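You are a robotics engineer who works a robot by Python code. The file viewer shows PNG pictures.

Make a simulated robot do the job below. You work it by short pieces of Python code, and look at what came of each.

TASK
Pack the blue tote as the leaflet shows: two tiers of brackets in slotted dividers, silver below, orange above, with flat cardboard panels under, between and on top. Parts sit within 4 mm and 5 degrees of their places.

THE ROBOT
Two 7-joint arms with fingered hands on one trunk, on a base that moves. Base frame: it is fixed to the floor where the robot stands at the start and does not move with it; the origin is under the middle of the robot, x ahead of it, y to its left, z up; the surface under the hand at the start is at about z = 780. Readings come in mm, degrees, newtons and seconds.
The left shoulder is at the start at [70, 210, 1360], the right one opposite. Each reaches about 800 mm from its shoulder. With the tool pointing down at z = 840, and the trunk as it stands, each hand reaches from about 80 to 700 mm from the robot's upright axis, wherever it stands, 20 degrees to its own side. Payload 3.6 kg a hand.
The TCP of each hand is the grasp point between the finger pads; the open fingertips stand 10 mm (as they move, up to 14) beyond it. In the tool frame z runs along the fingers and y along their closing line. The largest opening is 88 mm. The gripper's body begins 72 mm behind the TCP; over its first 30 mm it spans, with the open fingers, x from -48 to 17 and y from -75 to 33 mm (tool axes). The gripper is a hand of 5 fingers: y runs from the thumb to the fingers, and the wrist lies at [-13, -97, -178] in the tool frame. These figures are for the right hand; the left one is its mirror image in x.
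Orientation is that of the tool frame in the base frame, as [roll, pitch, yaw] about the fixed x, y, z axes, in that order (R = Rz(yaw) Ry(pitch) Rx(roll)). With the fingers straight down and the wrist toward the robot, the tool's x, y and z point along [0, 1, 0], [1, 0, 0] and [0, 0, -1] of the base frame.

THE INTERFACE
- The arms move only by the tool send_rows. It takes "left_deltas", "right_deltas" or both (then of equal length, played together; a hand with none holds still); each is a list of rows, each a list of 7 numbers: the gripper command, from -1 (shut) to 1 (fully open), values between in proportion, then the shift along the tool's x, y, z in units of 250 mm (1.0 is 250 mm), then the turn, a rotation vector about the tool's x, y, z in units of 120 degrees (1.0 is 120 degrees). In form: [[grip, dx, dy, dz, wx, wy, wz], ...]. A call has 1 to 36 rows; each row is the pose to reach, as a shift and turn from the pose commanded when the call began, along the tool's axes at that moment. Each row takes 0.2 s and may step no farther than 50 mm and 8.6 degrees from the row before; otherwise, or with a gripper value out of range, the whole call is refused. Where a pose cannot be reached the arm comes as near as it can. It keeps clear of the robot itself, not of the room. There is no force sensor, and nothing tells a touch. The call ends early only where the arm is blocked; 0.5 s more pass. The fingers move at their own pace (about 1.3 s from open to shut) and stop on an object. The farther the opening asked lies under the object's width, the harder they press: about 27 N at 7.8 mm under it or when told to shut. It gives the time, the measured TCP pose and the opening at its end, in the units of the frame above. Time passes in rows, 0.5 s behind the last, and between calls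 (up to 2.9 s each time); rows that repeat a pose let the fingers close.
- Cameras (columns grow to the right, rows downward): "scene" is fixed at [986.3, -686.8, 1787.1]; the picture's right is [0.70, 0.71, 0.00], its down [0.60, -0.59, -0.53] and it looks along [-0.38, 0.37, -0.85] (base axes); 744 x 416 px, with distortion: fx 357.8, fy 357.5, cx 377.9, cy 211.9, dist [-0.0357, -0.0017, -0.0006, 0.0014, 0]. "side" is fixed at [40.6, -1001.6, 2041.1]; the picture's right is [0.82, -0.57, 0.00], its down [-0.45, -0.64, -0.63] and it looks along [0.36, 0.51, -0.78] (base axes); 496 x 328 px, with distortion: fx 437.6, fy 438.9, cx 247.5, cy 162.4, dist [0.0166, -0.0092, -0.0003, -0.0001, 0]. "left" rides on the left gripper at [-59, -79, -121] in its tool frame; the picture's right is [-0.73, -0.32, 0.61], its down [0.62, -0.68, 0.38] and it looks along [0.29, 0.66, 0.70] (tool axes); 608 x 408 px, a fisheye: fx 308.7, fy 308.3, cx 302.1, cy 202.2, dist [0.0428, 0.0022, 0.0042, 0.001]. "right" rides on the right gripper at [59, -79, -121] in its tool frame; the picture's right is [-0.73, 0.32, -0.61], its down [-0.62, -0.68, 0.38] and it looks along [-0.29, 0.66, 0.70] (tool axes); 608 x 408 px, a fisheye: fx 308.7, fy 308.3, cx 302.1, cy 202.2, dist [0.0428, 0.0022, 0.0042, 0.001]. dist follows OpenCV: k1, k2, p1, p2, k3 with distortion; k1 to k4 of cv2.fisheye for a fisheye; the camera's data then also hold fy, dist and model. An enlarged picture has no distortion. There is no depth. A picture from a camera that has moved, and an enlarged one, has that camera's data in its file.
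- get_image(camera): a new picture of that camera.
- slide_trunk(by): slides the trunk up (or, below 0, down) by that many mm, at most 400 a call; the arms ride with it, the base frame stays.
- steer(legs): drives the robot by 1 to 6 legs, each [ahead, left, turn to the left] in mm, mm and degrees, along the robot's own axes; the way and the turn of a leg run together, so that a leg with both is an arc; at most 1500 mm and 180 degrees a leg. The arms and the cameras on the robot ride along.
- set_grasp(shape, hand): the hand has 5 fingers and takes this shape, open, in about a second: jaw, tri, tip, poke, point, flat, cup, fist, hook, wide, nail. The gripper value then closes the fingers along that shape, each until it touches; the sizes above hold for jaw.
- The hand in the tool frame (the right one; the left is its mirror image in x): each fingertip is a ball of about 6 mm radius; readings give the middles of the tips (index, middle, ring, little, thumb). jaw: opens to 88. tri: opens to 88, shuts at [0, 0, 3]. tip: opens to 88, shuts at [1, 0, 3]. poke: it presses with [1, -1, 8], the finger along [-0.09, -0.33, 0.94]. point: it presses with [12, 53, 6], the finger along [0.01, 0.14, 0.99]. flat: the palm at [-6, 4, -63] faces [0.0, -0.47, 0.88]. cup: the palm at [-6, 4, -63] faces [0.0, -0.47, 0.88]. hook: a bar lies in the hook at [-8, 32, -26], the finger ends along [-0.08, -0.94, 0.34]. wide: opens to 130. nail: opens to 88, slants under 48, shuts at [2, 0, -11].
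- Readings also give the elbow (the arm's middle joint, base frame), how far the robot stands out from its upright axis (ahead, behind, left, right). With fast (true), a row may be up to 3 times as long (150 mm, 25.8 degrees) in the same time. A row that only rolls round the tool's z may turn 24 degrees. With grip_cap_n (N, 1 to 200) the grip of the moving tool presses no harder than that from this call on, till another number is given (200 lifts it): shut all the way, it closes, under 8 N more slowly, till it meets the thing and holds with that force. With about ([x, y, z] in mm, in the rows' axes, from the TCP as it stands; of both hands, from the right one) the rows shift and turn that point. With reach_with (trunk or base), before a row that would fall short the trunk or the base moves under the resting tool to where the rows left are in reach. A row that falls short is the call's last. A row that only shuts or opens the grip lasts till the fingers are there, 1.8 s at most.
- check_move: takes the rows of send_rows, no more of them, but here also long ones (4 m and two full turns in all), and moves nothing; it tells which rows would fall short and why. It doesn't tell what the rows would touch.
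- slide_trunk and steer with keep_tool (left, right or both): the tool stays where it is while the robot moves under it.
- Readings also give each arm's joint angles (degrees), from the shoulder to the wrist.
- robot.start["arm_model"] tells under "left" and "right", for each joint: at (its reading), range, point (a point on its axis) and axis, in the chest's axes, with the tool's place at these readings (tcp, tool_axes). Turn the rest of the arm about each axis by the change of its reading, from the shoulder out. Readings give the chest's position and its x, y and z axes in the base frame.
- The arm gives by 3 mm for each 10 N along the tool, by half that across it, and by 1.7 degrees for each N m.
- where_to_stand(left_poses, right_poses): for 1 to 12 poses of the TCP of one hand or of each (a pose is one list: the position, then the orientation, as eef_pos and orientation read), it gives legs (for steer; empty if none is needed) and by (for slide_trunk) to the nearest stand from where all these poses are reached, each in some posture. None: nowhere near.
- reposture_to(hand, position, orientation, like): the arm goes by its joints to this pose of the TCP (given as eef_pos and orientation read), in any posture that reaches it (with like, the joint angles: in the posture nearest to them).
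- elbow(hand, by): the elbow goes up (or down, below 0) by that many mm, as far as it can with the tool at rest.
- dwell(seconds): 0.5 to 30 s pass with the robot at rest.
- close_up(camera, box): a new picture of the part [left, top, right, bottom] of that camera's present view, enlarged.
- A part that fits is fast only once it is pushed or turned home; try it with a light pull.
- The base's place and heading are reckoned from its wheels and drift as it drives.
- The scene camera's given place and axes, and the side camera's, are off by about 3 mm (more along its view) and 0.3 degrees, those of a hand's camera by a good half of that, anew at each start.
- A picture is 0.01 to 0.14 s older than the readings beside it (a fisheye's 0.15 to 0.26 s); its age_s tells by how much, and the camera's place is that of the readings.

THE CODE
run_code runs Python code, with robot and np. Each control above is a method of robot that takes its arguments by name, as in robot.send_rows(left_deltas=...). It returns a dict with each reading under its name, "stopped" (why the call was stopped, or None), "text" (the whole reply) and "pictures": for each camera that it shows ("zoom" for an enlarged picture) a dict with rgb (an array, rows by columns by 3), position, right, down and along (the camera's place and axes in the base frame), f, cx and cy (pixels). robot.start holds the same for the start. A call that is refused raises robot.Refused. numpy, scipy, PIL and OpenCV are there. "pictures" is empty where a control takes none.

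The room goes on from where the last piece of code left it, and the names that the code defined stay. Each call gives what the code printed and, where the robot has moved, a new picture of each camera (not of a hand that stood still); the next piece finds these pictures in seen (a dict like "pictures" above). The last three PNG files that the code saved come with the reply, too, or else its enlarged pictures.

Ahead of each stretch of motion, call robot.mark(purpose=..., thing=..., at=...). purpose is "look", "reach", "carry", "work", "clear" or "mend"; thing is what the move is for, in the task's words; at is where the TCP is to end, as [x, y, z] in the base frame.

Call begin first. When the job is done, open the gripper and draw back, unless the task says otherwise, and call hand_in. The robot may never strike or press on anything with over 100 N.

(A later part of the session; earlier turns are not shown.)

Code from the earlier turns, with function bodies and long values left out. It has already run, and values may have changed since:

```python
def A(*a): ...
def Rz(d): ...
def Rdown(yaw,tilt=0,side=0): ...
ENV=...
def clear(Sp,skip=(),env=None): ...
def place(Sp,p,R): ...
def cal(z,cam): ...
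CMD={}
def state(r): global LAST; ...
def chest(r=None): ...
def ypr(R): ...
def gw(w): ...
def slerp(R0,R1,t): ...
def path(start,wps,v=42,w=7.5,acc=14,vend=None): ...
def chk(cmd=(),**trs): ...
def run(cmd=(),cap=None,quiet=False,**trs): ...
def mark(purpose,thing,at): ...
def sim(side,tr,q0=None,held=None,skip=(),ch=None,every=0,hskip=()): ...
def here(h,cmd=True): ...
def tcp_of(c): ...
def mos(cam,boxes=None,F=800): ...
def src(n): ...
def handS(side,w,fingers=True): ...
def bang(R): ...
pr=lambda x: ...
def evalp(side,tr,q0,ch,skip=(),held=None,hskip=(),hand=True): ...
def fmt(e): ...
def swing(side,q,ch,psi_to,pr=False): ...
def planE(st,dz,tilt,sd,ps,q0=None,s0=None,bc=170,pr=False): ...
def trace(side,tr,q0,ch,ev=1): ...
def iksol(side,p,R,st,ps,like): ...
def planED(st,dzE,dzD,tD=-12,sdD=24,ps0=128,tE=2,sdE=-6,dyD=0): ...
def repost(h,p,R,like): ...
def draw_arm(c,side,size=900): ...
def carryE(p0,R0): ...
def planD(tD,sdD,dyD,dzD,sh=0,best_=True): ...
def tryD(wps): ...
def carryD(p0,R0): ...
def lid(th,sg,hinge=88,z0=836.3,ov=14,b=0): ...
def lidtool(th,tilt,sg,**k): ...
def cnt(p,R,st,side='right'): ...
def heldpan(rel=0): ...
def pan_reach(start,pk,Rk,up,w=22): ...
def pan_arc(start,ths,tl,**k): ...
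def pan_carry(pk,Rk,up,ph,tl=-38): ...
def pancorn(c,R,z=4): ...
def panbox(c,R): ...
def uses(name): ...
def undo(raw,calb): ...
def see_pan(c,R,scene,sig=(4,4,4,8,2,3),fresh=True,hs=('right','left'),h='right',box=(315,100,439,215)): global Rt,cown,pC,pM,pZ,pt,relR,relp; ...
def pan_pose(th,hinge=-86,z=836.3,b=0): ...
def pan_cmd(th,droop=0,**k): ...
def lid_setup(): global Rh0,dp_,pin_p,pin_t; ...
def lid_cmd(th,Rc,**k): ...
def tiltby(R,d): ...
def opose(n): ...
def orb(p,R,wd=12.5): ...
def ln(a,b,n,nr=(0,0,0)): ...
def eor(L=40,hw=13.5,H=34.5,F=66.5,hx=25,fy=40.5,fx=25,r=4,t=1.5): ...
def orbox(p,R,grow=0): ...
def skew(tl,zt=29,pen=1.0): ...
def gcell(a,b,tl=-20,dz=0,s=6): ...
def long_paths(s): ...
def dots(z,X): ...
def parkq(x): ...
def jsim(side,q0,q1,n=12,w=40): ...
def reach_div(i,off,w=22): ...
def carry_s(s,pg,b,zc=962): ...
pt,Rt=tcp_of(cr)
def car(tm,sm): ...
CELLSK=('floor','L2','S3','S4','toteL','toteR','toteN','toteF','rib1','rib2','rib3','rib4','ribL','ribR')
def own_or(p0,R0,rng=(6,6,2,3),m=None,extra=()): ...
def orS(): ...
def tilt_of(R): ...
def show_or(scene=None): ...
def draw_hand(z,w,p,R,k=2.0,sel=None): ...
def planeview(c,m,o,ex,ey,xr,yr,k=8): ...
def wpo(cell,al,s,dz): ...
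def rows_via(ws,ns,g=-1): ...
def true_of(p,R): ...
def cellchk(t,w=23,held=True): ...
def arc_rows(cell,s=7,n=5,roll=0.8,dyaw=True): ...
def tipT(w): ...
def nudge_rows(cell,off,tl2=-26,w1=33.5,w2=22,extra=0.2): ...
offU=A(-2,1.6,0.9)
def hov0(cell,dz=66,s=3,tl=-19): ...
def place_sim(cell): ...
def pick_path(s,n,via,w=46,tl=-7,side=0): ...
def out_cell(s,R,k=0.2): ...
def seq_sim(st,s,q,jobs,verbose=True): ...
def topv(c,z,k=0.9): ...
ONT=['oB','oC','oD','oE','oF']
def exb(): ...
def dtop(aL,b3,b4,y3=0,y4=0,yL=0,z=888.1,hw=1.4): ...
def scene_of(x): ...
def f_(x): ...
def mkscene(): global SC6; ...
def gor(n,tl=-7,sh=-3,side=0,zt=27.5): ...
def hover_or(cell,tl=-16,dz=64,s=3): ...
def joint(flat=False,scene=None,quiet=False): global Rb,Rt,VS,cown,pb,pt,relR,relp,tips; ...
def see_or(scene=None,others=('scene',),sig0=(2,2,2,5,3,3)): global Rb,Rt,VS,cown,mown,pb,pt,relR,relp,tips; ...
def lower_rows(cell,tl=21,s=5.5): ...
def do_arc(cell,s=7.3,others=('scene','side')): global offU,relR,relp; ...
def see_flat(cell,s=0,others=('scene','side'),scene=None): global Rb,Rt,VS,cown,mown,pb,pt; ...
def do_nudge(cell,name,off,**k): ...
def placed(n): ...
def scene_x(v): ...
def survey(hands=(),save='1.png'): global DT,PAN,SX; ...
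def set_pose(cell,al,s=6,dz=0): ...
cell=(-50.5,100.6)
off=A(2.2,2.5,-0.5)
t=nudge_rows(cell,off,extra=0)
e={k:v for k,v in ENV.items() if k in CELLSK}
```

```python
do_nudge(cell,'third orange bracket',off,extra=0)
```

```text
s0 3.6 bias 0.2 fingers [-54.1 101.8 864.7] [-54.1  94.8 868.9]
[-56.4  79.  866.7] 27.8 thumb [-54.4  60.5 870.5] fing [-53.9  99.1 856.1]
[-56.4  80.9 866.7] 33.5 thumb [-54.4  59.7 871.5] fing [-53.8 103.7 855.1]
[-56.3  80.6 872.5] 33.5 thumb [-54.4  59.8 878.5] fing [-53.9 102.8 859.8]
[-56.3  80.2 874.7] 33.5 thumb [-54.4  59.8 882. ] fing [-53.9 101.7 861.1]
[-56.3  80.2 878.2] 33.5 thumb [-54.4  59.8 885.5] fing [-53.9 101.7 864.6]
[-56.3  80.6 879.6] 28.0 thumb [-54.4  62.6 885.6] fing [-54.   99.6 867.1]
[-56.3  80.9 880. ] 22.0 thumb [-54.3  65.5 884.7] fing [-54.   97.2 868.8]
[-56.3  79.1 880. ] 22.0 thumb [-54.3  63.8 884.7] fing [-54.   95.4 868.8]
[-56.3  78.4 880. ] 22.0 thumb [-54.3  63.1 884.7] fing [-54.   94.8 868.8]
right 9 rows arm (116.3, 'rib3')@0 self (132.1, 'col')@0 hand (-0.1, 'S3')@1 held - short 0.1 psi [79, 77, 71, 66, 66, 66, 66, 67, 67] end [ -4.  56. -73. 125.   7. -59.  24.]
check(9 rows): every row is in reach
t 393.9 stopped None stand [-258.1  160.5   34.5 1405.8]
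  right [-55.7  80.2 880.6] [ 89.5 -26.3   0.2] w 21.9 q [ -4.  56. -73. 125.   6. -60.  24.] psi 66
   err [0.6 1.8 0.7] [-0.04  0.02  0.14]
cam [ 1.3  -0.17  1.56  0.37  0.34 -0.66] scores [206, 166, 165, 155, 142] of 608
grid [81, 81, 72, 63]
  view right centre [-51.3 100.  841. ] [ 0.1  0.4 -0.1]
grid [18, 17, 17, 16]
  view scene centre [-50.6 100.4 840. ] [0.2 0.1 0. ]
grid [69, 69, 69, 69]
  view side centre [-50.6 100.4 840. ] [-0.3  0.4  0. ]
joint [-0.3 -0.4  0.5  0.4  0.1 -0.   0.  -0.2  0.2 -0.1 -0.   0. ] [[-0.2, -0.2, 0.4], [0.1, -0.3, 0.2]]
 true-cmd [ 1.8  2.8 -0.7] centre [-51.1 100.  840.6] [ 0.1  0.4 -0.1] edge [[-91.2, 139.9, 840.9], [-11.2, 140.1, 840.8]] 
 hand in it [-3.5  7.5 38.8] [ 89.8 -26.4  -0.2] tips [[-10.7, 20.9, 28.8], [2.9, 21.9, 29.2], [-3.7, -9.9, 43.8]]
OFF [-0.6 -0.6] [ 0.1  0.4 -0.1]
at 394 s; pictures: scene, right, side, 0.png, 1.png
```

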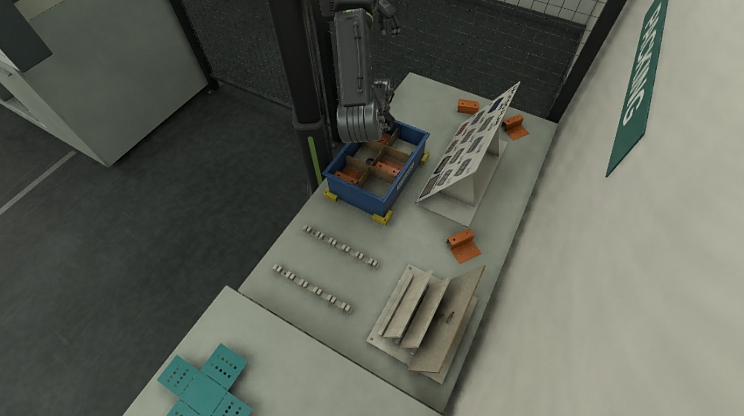

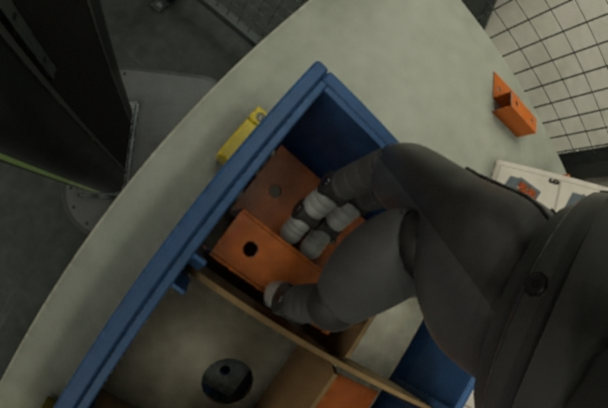

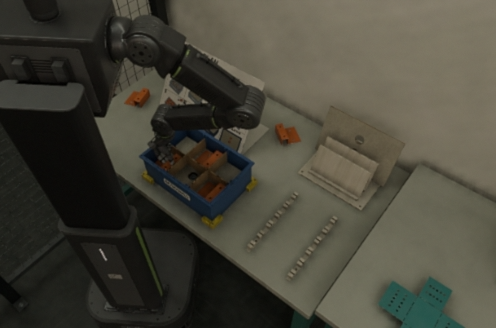

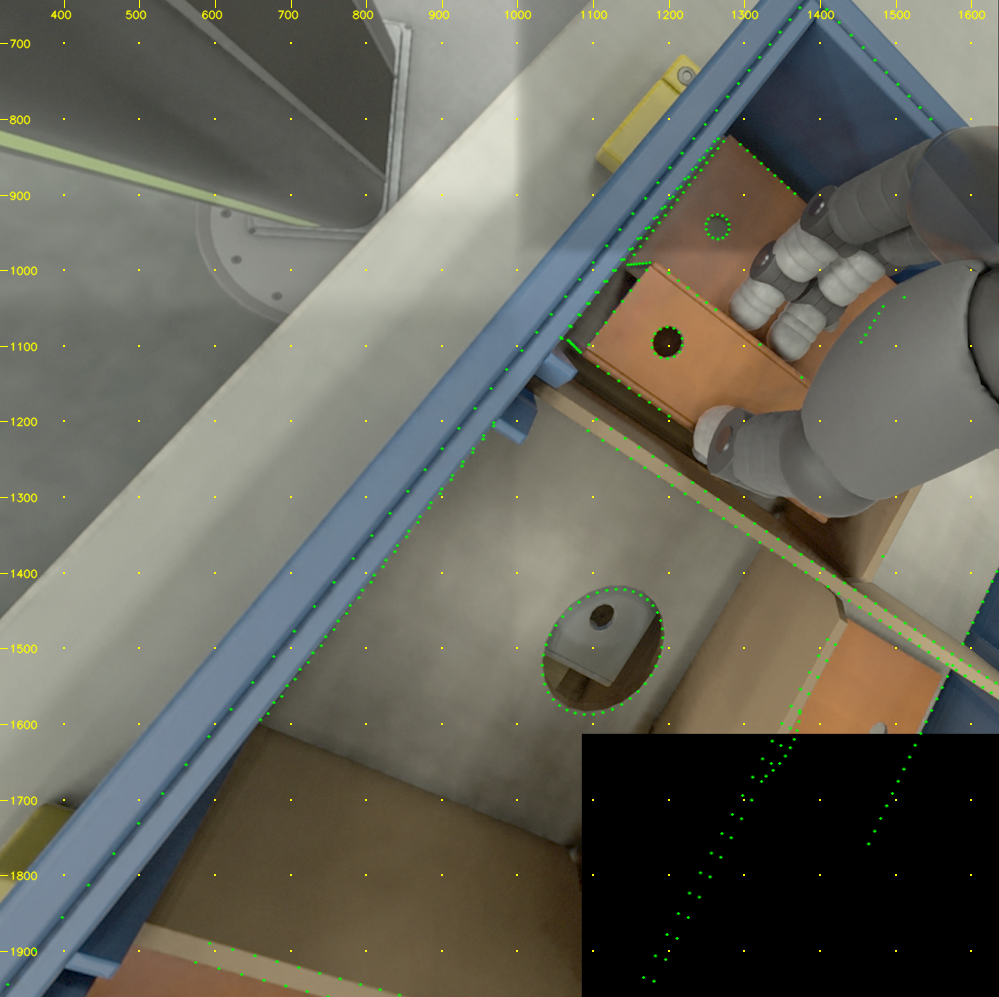

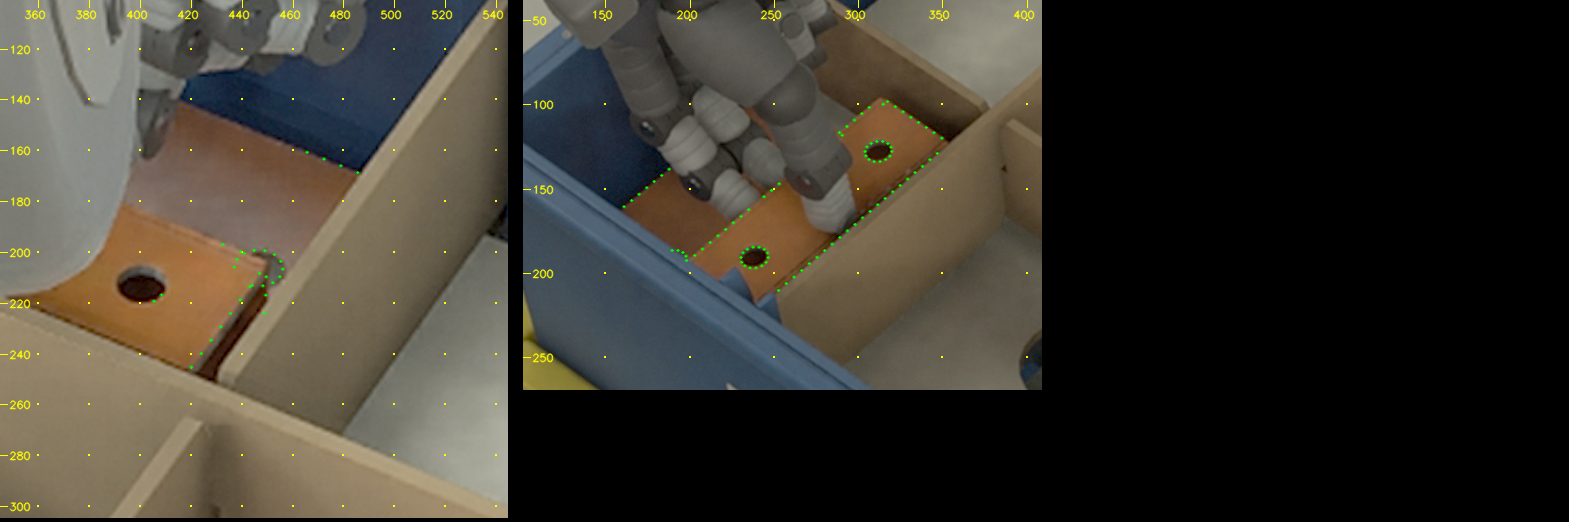

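```python
placed('oD')
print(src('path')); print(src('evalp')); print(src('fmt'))
n='oE'; print(opose(n)[0],bang(opose(n)[1]))
pg,Rg=gor(n,-4,side=-8,zt=25.5); s=here('right'); print(pg,ypr(Rg),s[0])
t1=path(s,[dict(p=s[0]+A(0,3,22),v=16,r=10),dict(p=A(s[0][0],s[0][1]+20,948),R=slerp(s[1],Rg,0.15),r=40),dict(p=A(75,340,915),R=slerp(s[1],Rg,0.85),g=gw(46),r=50),dict(p=pg+A(0,0,42),R=Rg,g=gw(46),r=22)])
e1=evalp('right',t1,A(*LAST['right_joint angles']),chest(),(n,n+'f')); print(len(t1),fmt(e1))
sim('right',t1,every=2,skip=(n,n+'f'))
print(chk(right=t1)['text'])
```

```text
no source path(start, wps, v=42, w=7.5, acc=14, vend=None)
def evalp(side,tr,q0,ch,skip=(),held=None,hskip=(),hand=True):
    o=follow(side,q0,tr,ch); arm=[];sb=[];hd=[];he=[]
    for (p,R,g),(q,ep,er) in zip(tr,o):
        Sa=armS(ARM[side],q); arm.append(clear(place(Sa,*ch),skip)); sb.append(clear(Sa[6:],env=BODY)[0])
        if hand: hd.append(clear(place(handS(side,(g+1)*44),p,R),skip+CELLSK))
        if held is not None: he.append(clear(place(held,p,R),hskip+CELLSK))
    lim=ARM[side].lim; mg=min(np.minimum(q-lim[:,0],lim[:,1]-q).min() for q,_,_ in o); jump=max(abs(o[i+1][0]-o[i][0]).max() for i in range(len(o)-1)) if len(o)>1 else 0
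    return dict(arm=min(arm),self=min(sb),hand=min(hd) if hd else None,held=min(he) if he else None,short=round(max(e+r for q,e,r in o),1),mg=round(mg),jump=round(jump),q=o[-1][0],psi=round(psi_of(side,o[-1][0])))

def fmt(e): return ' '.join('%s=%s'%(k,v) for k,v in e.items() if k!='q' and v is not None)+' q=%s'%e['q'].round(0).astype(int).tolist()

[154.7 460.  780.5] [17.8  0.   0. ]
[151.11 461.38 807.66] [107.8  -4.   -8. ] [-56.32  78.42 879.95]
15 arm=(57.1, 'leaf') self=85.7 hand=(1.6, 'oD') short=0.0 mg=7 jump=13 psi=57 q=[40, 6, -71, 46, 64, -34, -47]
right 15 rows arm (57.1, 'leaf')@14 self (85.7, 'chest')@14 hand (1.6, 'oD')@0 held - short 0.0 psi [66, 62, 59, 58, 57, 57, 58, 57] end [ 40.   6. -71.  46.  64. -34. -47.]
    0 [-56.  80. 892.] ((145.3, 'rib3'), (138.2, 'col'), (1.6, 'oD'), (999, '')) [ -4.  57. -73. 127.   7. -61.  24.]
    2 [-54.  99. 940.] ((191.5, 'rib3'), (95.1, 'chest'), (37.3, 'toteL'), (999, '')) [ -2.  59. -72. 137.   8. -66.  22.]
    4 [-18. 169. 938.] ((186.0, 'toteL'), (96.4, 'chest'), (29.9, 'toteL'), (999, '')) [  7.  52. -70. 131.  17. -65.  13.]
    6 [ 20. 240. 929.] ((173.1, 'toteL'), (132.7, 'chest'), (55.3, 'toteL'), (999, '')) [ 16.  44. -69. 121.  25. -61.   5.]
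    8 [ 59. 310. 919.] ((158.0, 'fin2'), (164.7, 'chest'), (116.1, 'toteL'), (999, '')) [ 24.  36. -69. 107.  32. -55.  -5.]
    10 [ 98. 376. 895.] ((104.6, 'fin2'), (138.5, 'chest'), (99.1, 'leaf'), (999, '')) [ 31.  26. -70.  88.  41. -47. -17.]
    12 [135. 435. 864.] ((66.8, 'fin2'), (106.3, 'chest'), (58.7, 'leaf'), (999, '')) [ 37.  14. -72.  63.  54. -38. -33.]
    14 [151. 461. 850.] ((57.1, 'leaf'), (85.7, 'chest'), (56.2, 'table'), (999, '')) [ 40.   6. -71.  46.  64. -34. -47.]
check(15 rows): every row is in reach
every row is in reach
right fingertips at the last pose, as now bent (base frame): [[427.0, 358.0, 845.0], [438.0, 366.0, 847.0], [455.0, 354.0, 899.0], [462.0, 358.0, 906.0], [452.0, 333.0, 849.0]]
at 394 s; pictures: scene, side
```

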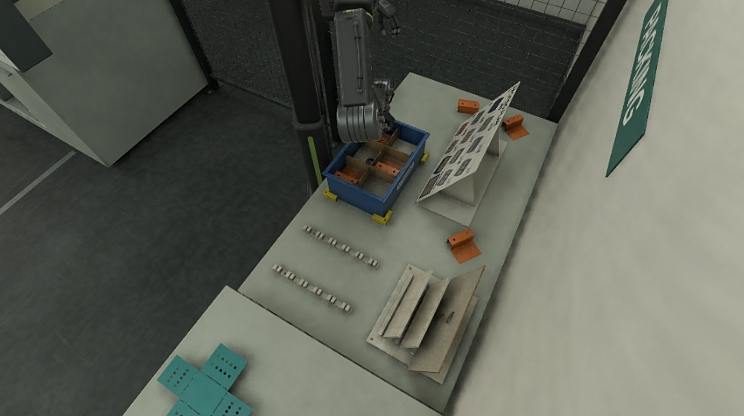

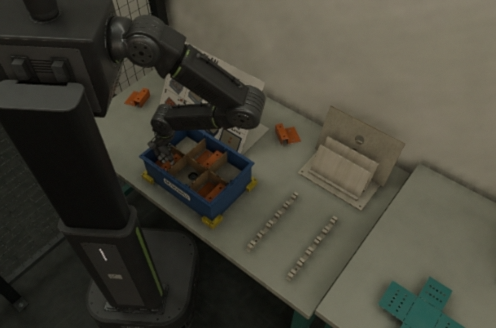

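```python
t1b=path(t1[-1],[dict(p=pg,v=14)]); e=evalp('right',t1b,e1['q'],chest(),(n,n+'f')); print(fmt(e)); assert e['arm'][0]>25 and e['short']<1
mark('reach','fourth orange bracket',pg); r=run(cmd=('right',),right=t1)
p_,R_,rp_,rR_=own_or(*opose(n),rng=(8,8,3,4))
```

```text
arm=(40.9, 'leaf') self=44.6 hand=(14.2, 'table') short=0.1 mg=11 jump=15 psi=46 q=[41, -9, -61, 13, 84, -29, -83]
t 398.1 stopped None stand [-258.1  160.5   34.5 1406.5]
  right [153.5 462.5 849.1] [107.6  -4.1  -7.9] w 45.2 q [ 40.   7. -70.  48.  63. -34. -46.] psi 56
   err [ 2.4  1.2 -0.5] [-0.08  0.06 -0.24]
grid [155, 155, 152, 152]
scores [143, 143, 143, 91] fit [-0.01 -0.02  0.04 -0.01  0.   -0.  ] sd [0.08 0.1  0.19 0.07 0.09 0.06] n [168] inl 0.89 med 0.26
[152.1 457.6 781.8] [17.3 -0.  -0.2] TCP in bracket [-0.1  3.9 67.8] [90.4 -4.  -8.2] tips [[-6.5, 33.0, 62.4], [7.1, 32.9, 64.1], [1.6, -25.0, 66.7]]
at 398 s; pictures: scene, right, side, 0.png
```

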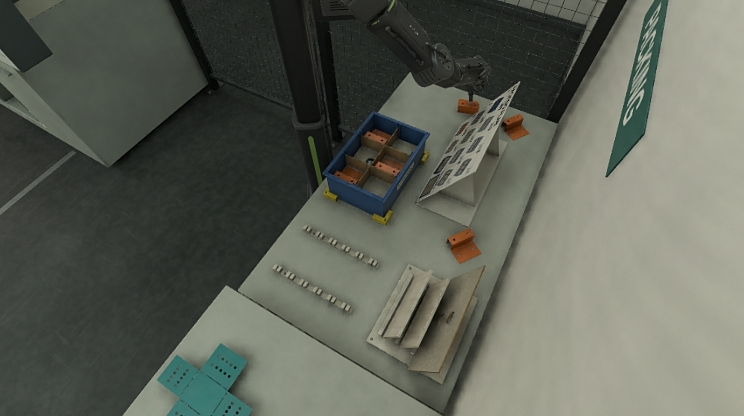

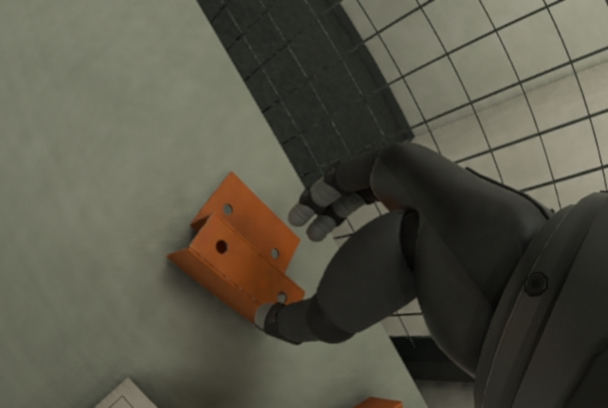

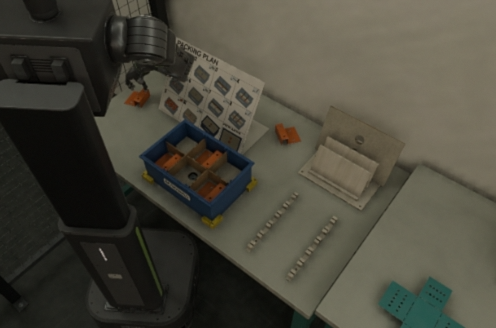

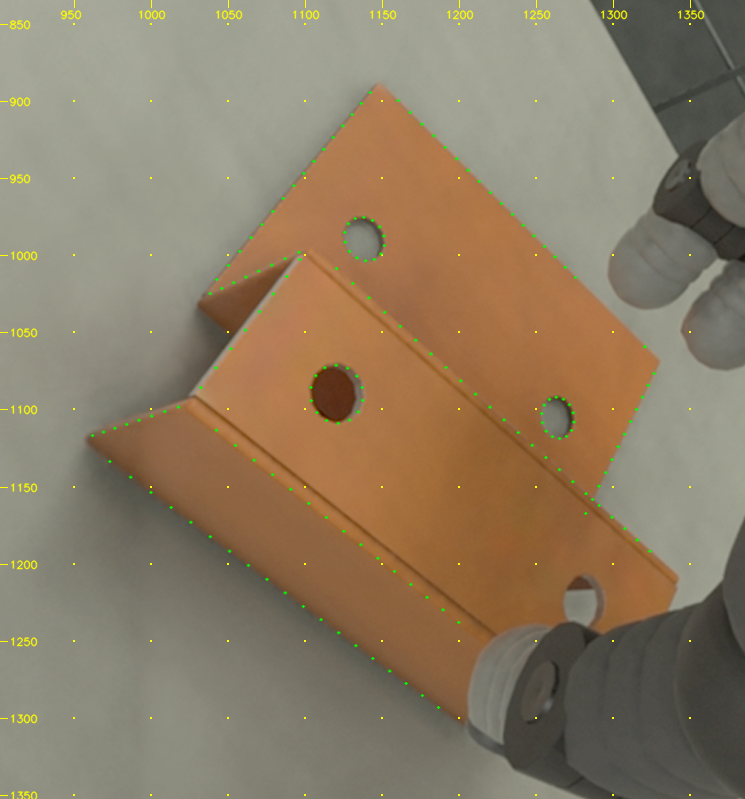

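```python
pk_,Rk_,w_=skew(-4,25.5); want=pk_+A(-3,2.2,0); Rw=Rdown(90,-4,-8); print(want)
ptc,Rtc=tcp_of(cal(mos('right'),'right')); dp=ptc-CMD['right'][0]; dR=Rtc@CMD['right'][1].T
pg=p_+R_@want-dp; pg[2]=min(pg[2],808.8); Rg=dR.T@Rz(bang(R_)[0])@Rw; print(pg,ypr(Rg),dp)
s=here('right'); t=path(s,[dict(p=pg+A(0,0,20),R=Rg,v=16,r=8),dict(p=pg,v=12)]); e=evalp('right',t,A(*LAST['right_joint angles']),chest(),(n,n+'f')); print(len(t),fmt(e))
x=chk(right=t); print(x['text'])
```

```text
[-3.    2.41 27.16]
[148.65 459.05 808.8 ] [107.34  -4.    -8.  ] [0. 0. 0.]
4 arm=(41.6, 'leaf') self=58.7 hand=(15.3, 'table') short=0.0 mg=20 jump=7 psi=51 q=[39, -3, -66, 27, 76, -29, -68]
check(4 rows): every row is in reach
every row is in reach
right fingertips at the last pose, as now bent (base frame): [[418.0, 365.0, 804.0], [430.0, 373.0, 806.0], [453.0, 351.0, 858.0], [460.0, 355.0, 866.0], [457.0, 322.0, 809.0]]
at 398 s; pictures: scene, side, 1497_zoom.png, 1498_zoom.png, 1499_zoom.png
```

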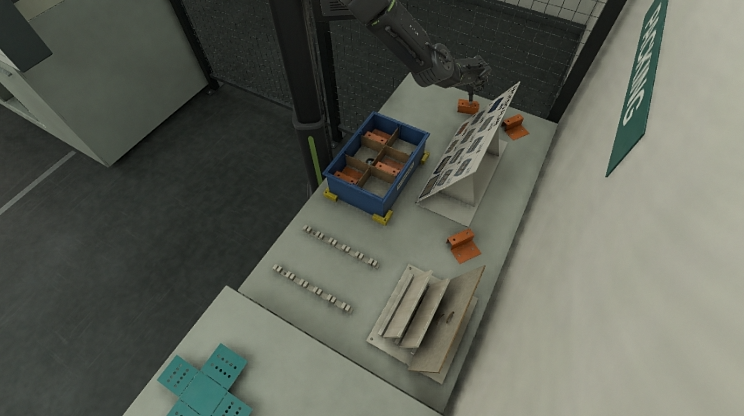

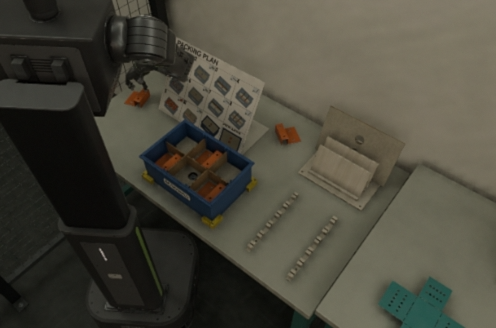

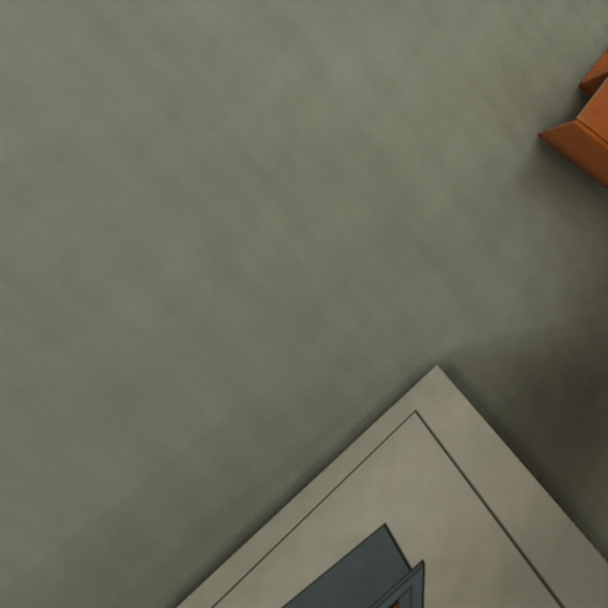

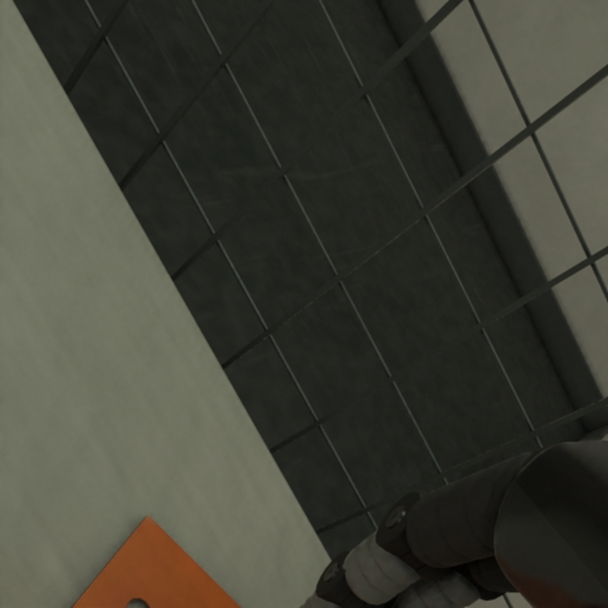

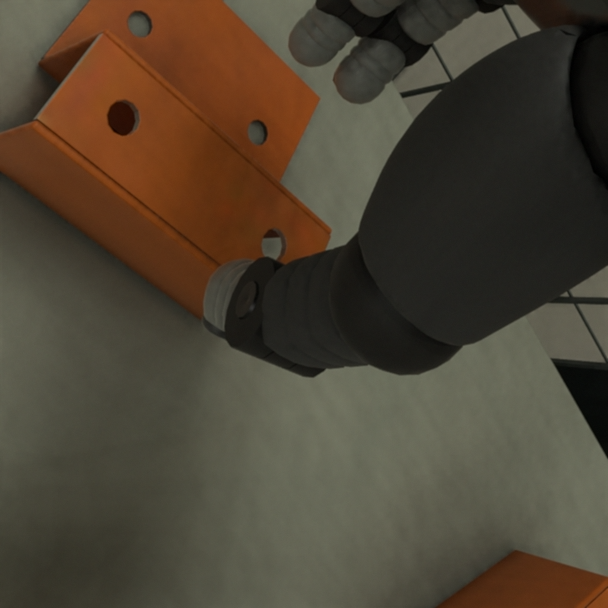

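```python
t=t+[(pg,Rg,-1)]; mark('reach','fourth orange bracket',pg); r=run(cmd=('right',),right=t,cap=9)
pb,Rb,relp,relR=own_or(p_,R_,rng=(5,5,2,3))
```

```text
t 401.0 stopped None stand [-258.1  160.5   34.5 1406.5]
  right [148.  459.5 808.8] [107.6  -4.1  -7.8] w 23.5 q [ 38.  -2. -66.  29.  73. -29. -65.] psi 51
   err [-0.7  0.4  0. ] [-0.11  0.15  0.22]
grid [87, 86, 86, 75]
scores [91, 89, 83, 70] fit [ 0.01  0.05 -0.11  0.02  0.04 -0.01] sd [0.09 0.13 0.2  0.09 0.12 0.07] n [113] inl 0.81 med 0.35
[155.5 458.6 781.5] [17.  -0.2 -0.9] TCP in bracket [-6.8  2.3 27.2] [90.2 -3.8 -8.9] tips [[-12.9, 18.3, 20.8], [1.5, 19.2, 24.8], [-6.7, -17.3, 26.2]]
at 401 s; pictures: scene, right, side, 0.png
```

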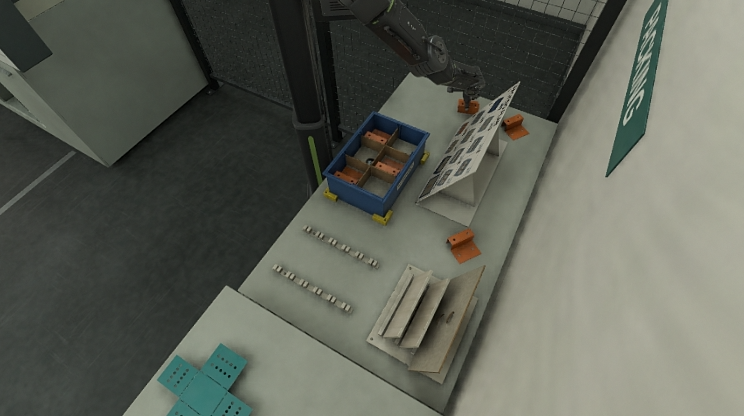

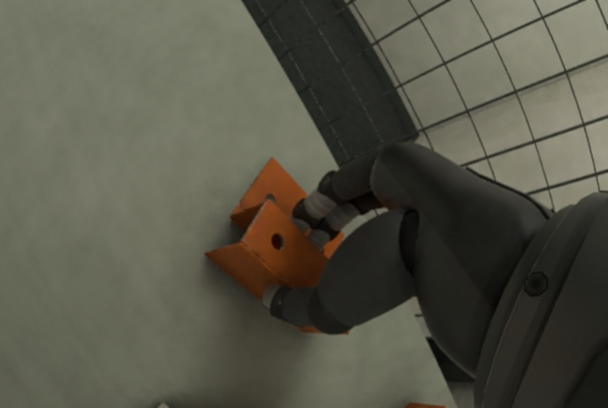

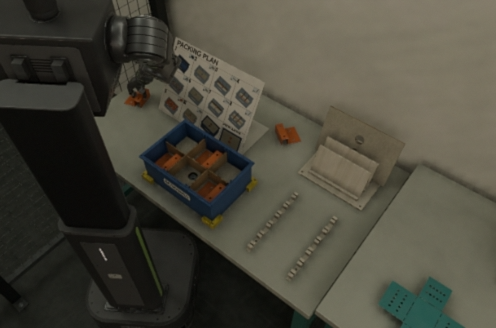

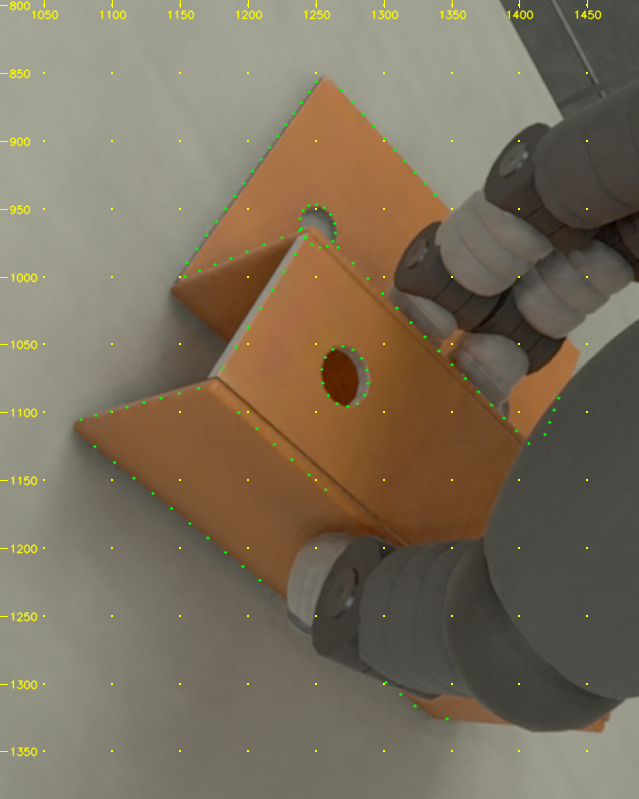

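```python
ENV.pop('oE',None); ENV.pop('oEf',None); ONT.remove('oE')
cell=(50.4,100.6); ph,Rh=hover_or(cell,dz=68,s=2); print(ph,ypr(Rh))
s=here('right'); held=place(orS(),relp,relR)
t2=path((s[0],s[1],-1),[dict(p=pg+A(-2,0,30),v=14,r=15),dict(p=pg+A(-45,-60,125),R=slerp(Rg,Rh,0.2),r=60),dict(p=A(55,215,972),R=slerp(Rg,Rh,0.7),r=50),dict(p=ph+A(0,22,14),R=slerp(Rg,Rh,0.95),r=20),dict(p=ph,R=Rh)],w=6.5,acc=10)
e2=evalp('right',t2,A(*LAST['right_joint angles']),chest(),held=held); print(len(t2),fmt(e2)); sim('right',t2,held=held,every=2); print(chk(right=t2)['text'])
```

```text
[ 43.59  86.51 949.41] [ 90.24 -16.    -8.8 ]
16 arm=(45.6, 'leaf') self=68.0 hand=(26.1, 'table') held=(8.9, 'table') short=0.1 mg=8 jump=14 psi=108 q=[3, 74, -70, 135, 8, -47, 23]
right 16 rows arm (45.6, 'leaf')@0 self (68.0, 'chest')@0 hand (26.1, 'table')@0 held (8.9, 'table')@0 short 0.1 psi [52, 58, 58, 59, 63, 71, 89, 105] end [  3.  74. -70. 135.   8. -47.  23.]
    0 [148. 459. 818.] ((45.6, 'leaf'), (68.0, 'chest'), (26.1, 'table'), (8.9, 'table')) [ 38.   1. -68.  34.  71. -30. -60.]
    2 [142. 452. 849.] ((62.2, 'fin2'), (93.7, 'chest'), (57.3, 'table'), (39.8, 'table')) [ 39.   9. -72.  53.  59. -34. -40.]
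    4 [119. 419. 900.] ((102.4, 'fin2'), (125.5, 'chest'), (95.0, 'leaf'), (57.2, 'leaf')) [ 36.  21. -72.  80.  44. -45. -18.]
    6 [ 93. 357. 942.] ((151.1, 'fin2'), (155.4, 'chest'), (126.2, 'leaf'), (84.9, 'leaf')) [ 32.  32. -70. 103.  35. -55.  -5.]
    8 [ 73. 282. 958.] ((179.5, 'leaf'), (150.2, 'chest'), (119.9, 'toteL'), (102.1, 'toteL')) [ 25.  44. -69. 119.  29. -60.   3.]
    10 [ 55. 205. 969.] ((209.0, 'toteL'), (111.9, 'chest'), (69.4, 'toteL'), (48.8, 'toteL')) [ 18.  56. -69. 131.  23. -60.  10.]
    12 [ 46. 132. 965.] ((215.2, 'ribL'), (117.3, 'chest'), (53.9, 'toteL'), (29.7, 'toteL')) [  9.  68. -69. 136.  15. -54.  17.]
    14 [ 44.  93. 953.] ((207.8, 'rib1'), (139.0, 'chest'), (62.3, 'toteF'), (12.4, 'toteL')) [  4.  73. -70. 135.   9. -48.  22.]
check(16 rows): every row is in reach
every row is in reach
right fingertips at the last pose, as now bent (base frame): [[436.0, -30.0, 941.0], [449.0, -24.0, 944.0], [456.0, -30.0, 1003.0], [463.0, -26.0, 1009.0], [452.0, -60.0, 953.0]]
at 401 s; pictures: scene, side
```

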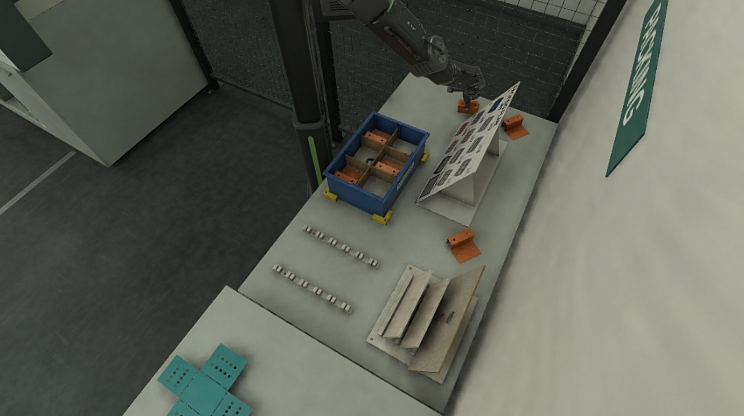

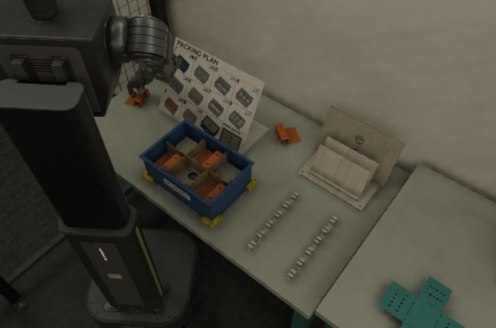

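```python
mark('carry','fourth orange bracket',set_pose(cell,0,3,0)[0]+relR.T@(-relp)); r=run(cmd=('right',),right=t2)
see_or(others=('scene','side'))
```

```text
t 405.5 stopped None stand [-258.1  160.5   34.5 1406.2]
  right [ 44.1  85.7 949.8] [ 90.4 -15.8  -8.8] w 22.3 q [  3.  74. -69. 135.   8. -48.  22.] psi 107
   err [ 0.5 -0.8  0.4] [ 0.18 -0.03  0.17]
scores [85, 85, 85, 84, 76, 75] fit [-0.76 -0.21  0.38  0.06 -0.3  -0.01] sd [0.09 0.11 0.18 0.07 0.11 0.06] n [108] inl 0.83 med 0.28
cam [-0.04  1.71  0.69  0.77  0.47 -0.53] scores [314, 313, 313, 313, 312] of 722
own centre [ 50.2 104.6 917.4] [  2.3 -13.3  -0.6] hand in it [-6.5  2.7 27.3]
joint [ 1.1  0.7 -1.7  0.   0.2  0.4  0.9  1.1  0.6  0.3 -0.3  0.1] [[-0.1, -0.2, 0.3], [-0.1, -0.1, 0.3]]
 true-cmd [ 1.8  1.6 -0.6] centre [ 51.  105.2 915.7] [  2.7 -13.3  -0.8] edge [[9.1, 142.2, 907.1], [89.0, 146.0, 906.0]] 
 hand in it [-7.   2.  28.3] [88.3 -2.1 -9. ] tips [[-13.7, 19.8, 23.0], [1.9, 18.7, 26.4], [-7.5, -17.5, 26.7]]
at 406 s; pictures: scene, right, side, 0.png, 1.png
```

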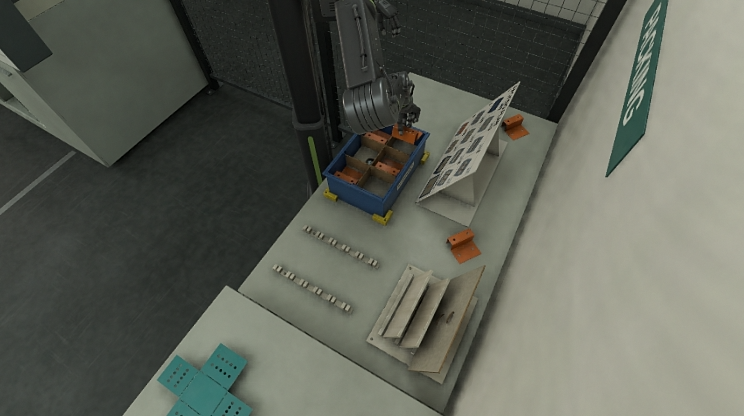

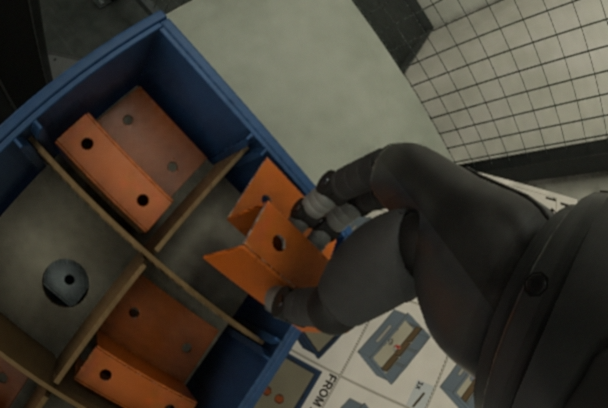

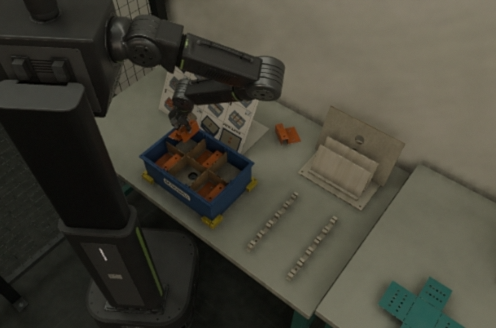

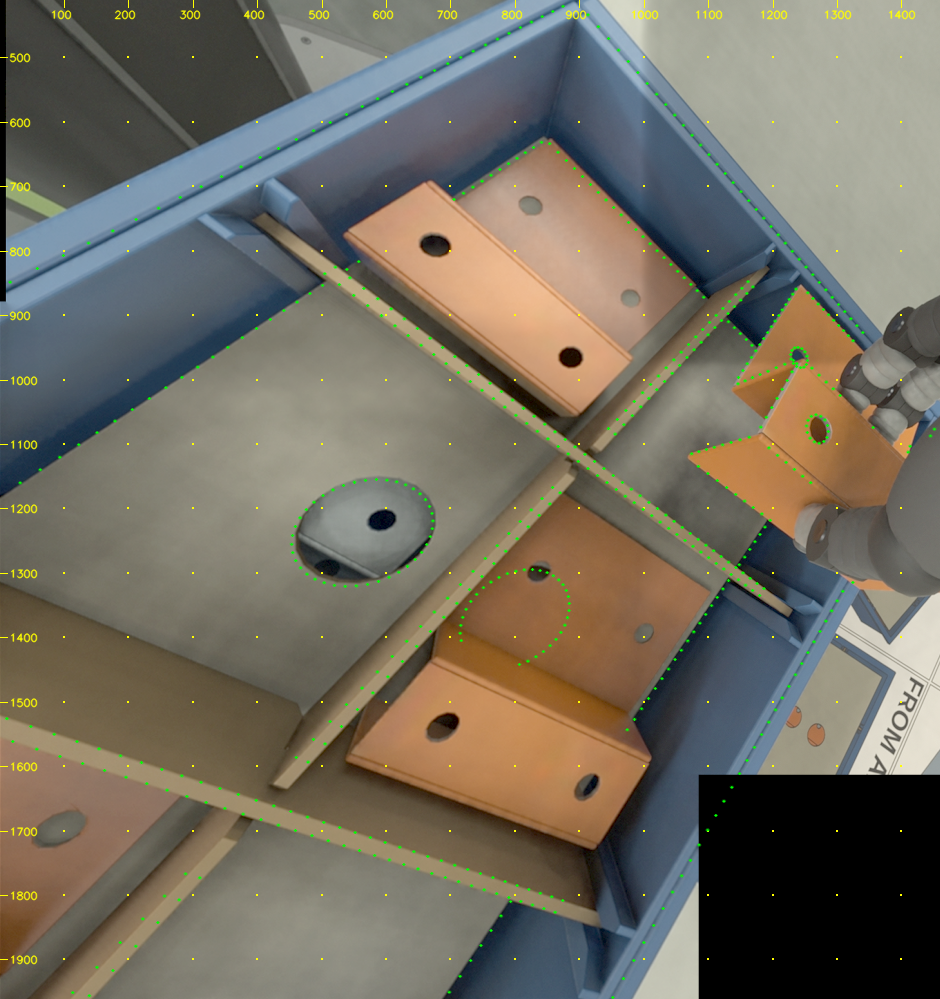

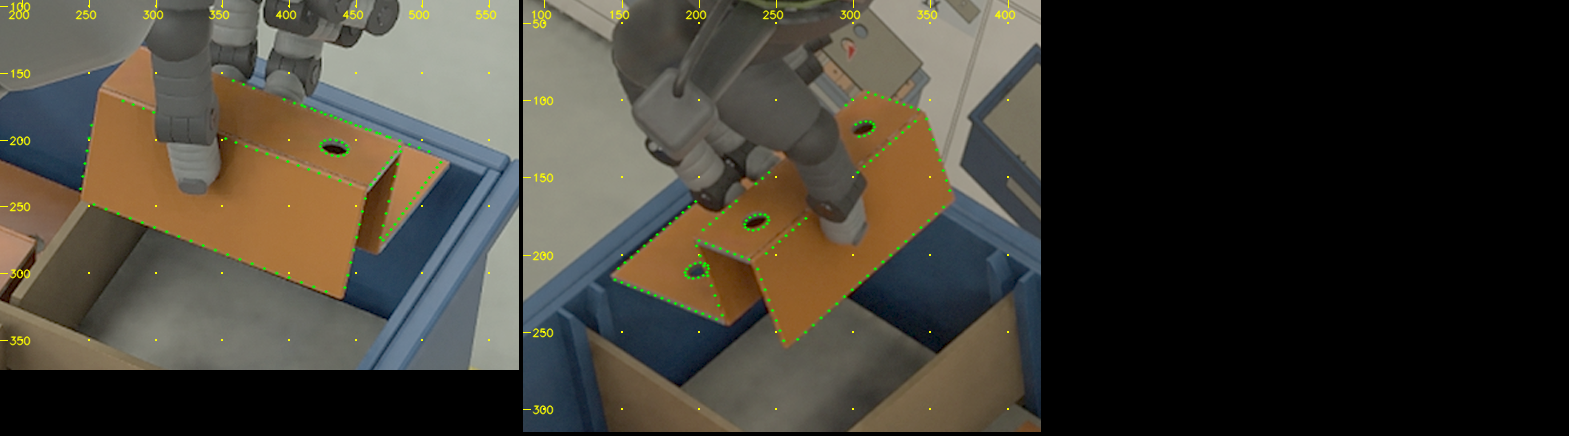

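```python
for tl,s_ in ((21,5.5),(20,5.5),(20,6.2)):
    t=lower_rows(cell,tl=tl,s=s_); print(tl,s_,[x[0].round(1).tolist() for x in t],ypr(t[-1][1]).round(1)); cellchk(t,22.5)
sim('right',t)
```

```text
21 5.5 [[41.7, 86.8, 943.6], [41.7, 88.6, 931.6], [41.7, 89.5, 917.6], [41.7, 90.4, 903.6], [41.7, 92.3, 892.0], [41.7, 92.8, 888.6]] [ 87.2 -21.6  -9.9]
hand [(49.4, 'toteL'), (37.4, 'toteL'), (24.7, 'toteL'), (12.2, 'toteL'), (3.8, 'toteL'), (2.7, 'toteL')]
held [(3.2, 'ribL'), (3.3, 'ribL'), (3.0, 'ribL'), (2.8, 'ribL'), (2.4, 'ribL'), (2.4, 'ribL')]
20 5.5 [[41.7, 86.5, 943.3], [41.7, 87.9, 930.9], [41.7, 88.8, 916.9], [41.7, 89.6, 902.8], [41.7, 91.5, 891.2], [41.7, 92.0, 887.8]] [ 87.2 -20.6  -9.9]
hand [(49.4, 'toteL'), (37.6, 'toteL'), (25.1, 'toteL'), (12.8, 'toteL'), (4.7, 'toteL'), (3.7, 'toteL')]
held [(3.2, 'ribL'), (3.2, 'ribL'), (3.0, 'ribL'), (2.8, 'ribL'), (2.4, 'ribL'), (2.4, 'ribL')]
20 6.2 [[41.7, 86.5, 943.3], [41.7, 87.9, 930.9], [41.7, 88.8, 916.9], [41.7, 89.6, 902.8], [41.7, 92.2, 891.0], [41.7, 92.7, 887.6]] [ 87.2 -20.6  -9.9]
hand [(49.4, 'toteL'), (37.6, 'toteL'), (25.1, 'toteL'), (12.8, 'toteL'), (4.0, 'toteL'), (3.0, 'toteL')]
held [(3.2, 'ribL'), (3.2, 'ribL'), (3.0, 'ribL'), (2.8, 'ribL'), (2.4, 'ribL'), (2.4, 'ribL')]
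right 6 rows arm (145.7, 'L2')@5 self (138.2, 'chest')@0 hand (13.0, 'toteL')@5 held - short 0.0 psi [102, 97, 96, 94, 93, 93] end [  3.  62. -71. 123.   6. -52.  21.]
at 406 s; pictures: none, as the robot has not moved
```

```python
t=lower_rows(cell,tl=20,s=5.5); r=run(cmd=('right',),right=t); see_or(others=('scene','side'),sig0=(1.5,1.5,2,3,2,2))
```

```text
t 407.1 stopped None stand [-258.1  160.5   34.5 1406.2]
  right [ 42.   92.8 887.6] [ 87.1 -20.6  -9.8] w 22.3 q [  2.  62. -70. 123.   6. -52.  22.] psi 93
   err [ 0.4  0.8 -0.2] [-0.04  0.04 -0.08]
scores [70, 69, 66, 66, 64, 55] fit [-0.17 -0.41  0.85 -0.07 -0.36  0.09] sd [0.12 0.13 0.2  0.08 0.15 0.11] n [96] inl 0.75 med 0.43
cam [ 3.11 -0.53  0.03  0.03 -0.02 -0.52] scores [250, 250, 250, 250, 243] of 696
own centre [ 51.7 107.  856.1] [ -1.6 -19.1   1.5] hand in it [-7.   2.6 27.7]
joint [ 0.9  0.4 -3.2 -0.3  0.3 -0.4  0.1  0.   0.1  0.  -0.  -0. ] [[-0.1, -0.3, 0.6], [0.2, -0.3, 0.0]]
 true-cmd [1.8 2.2 1.8] centre [ 52.7 107.4 852.7] [ -2.  -19.4   1.2] edge [[14.3, 146.4, 838.6], [94.2, 143.7, 840.3]] 
 hand in it [-8.   0.9 30.5] [90.1 -1.4 -8.7] tips [[-15.3, 18.5, 25.5], [0.4, 17.9, 28.7], [-7.9, -18.6, 28.6]]
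at 407 s; pictures: scene, right, side, 0.png, 1.png
```

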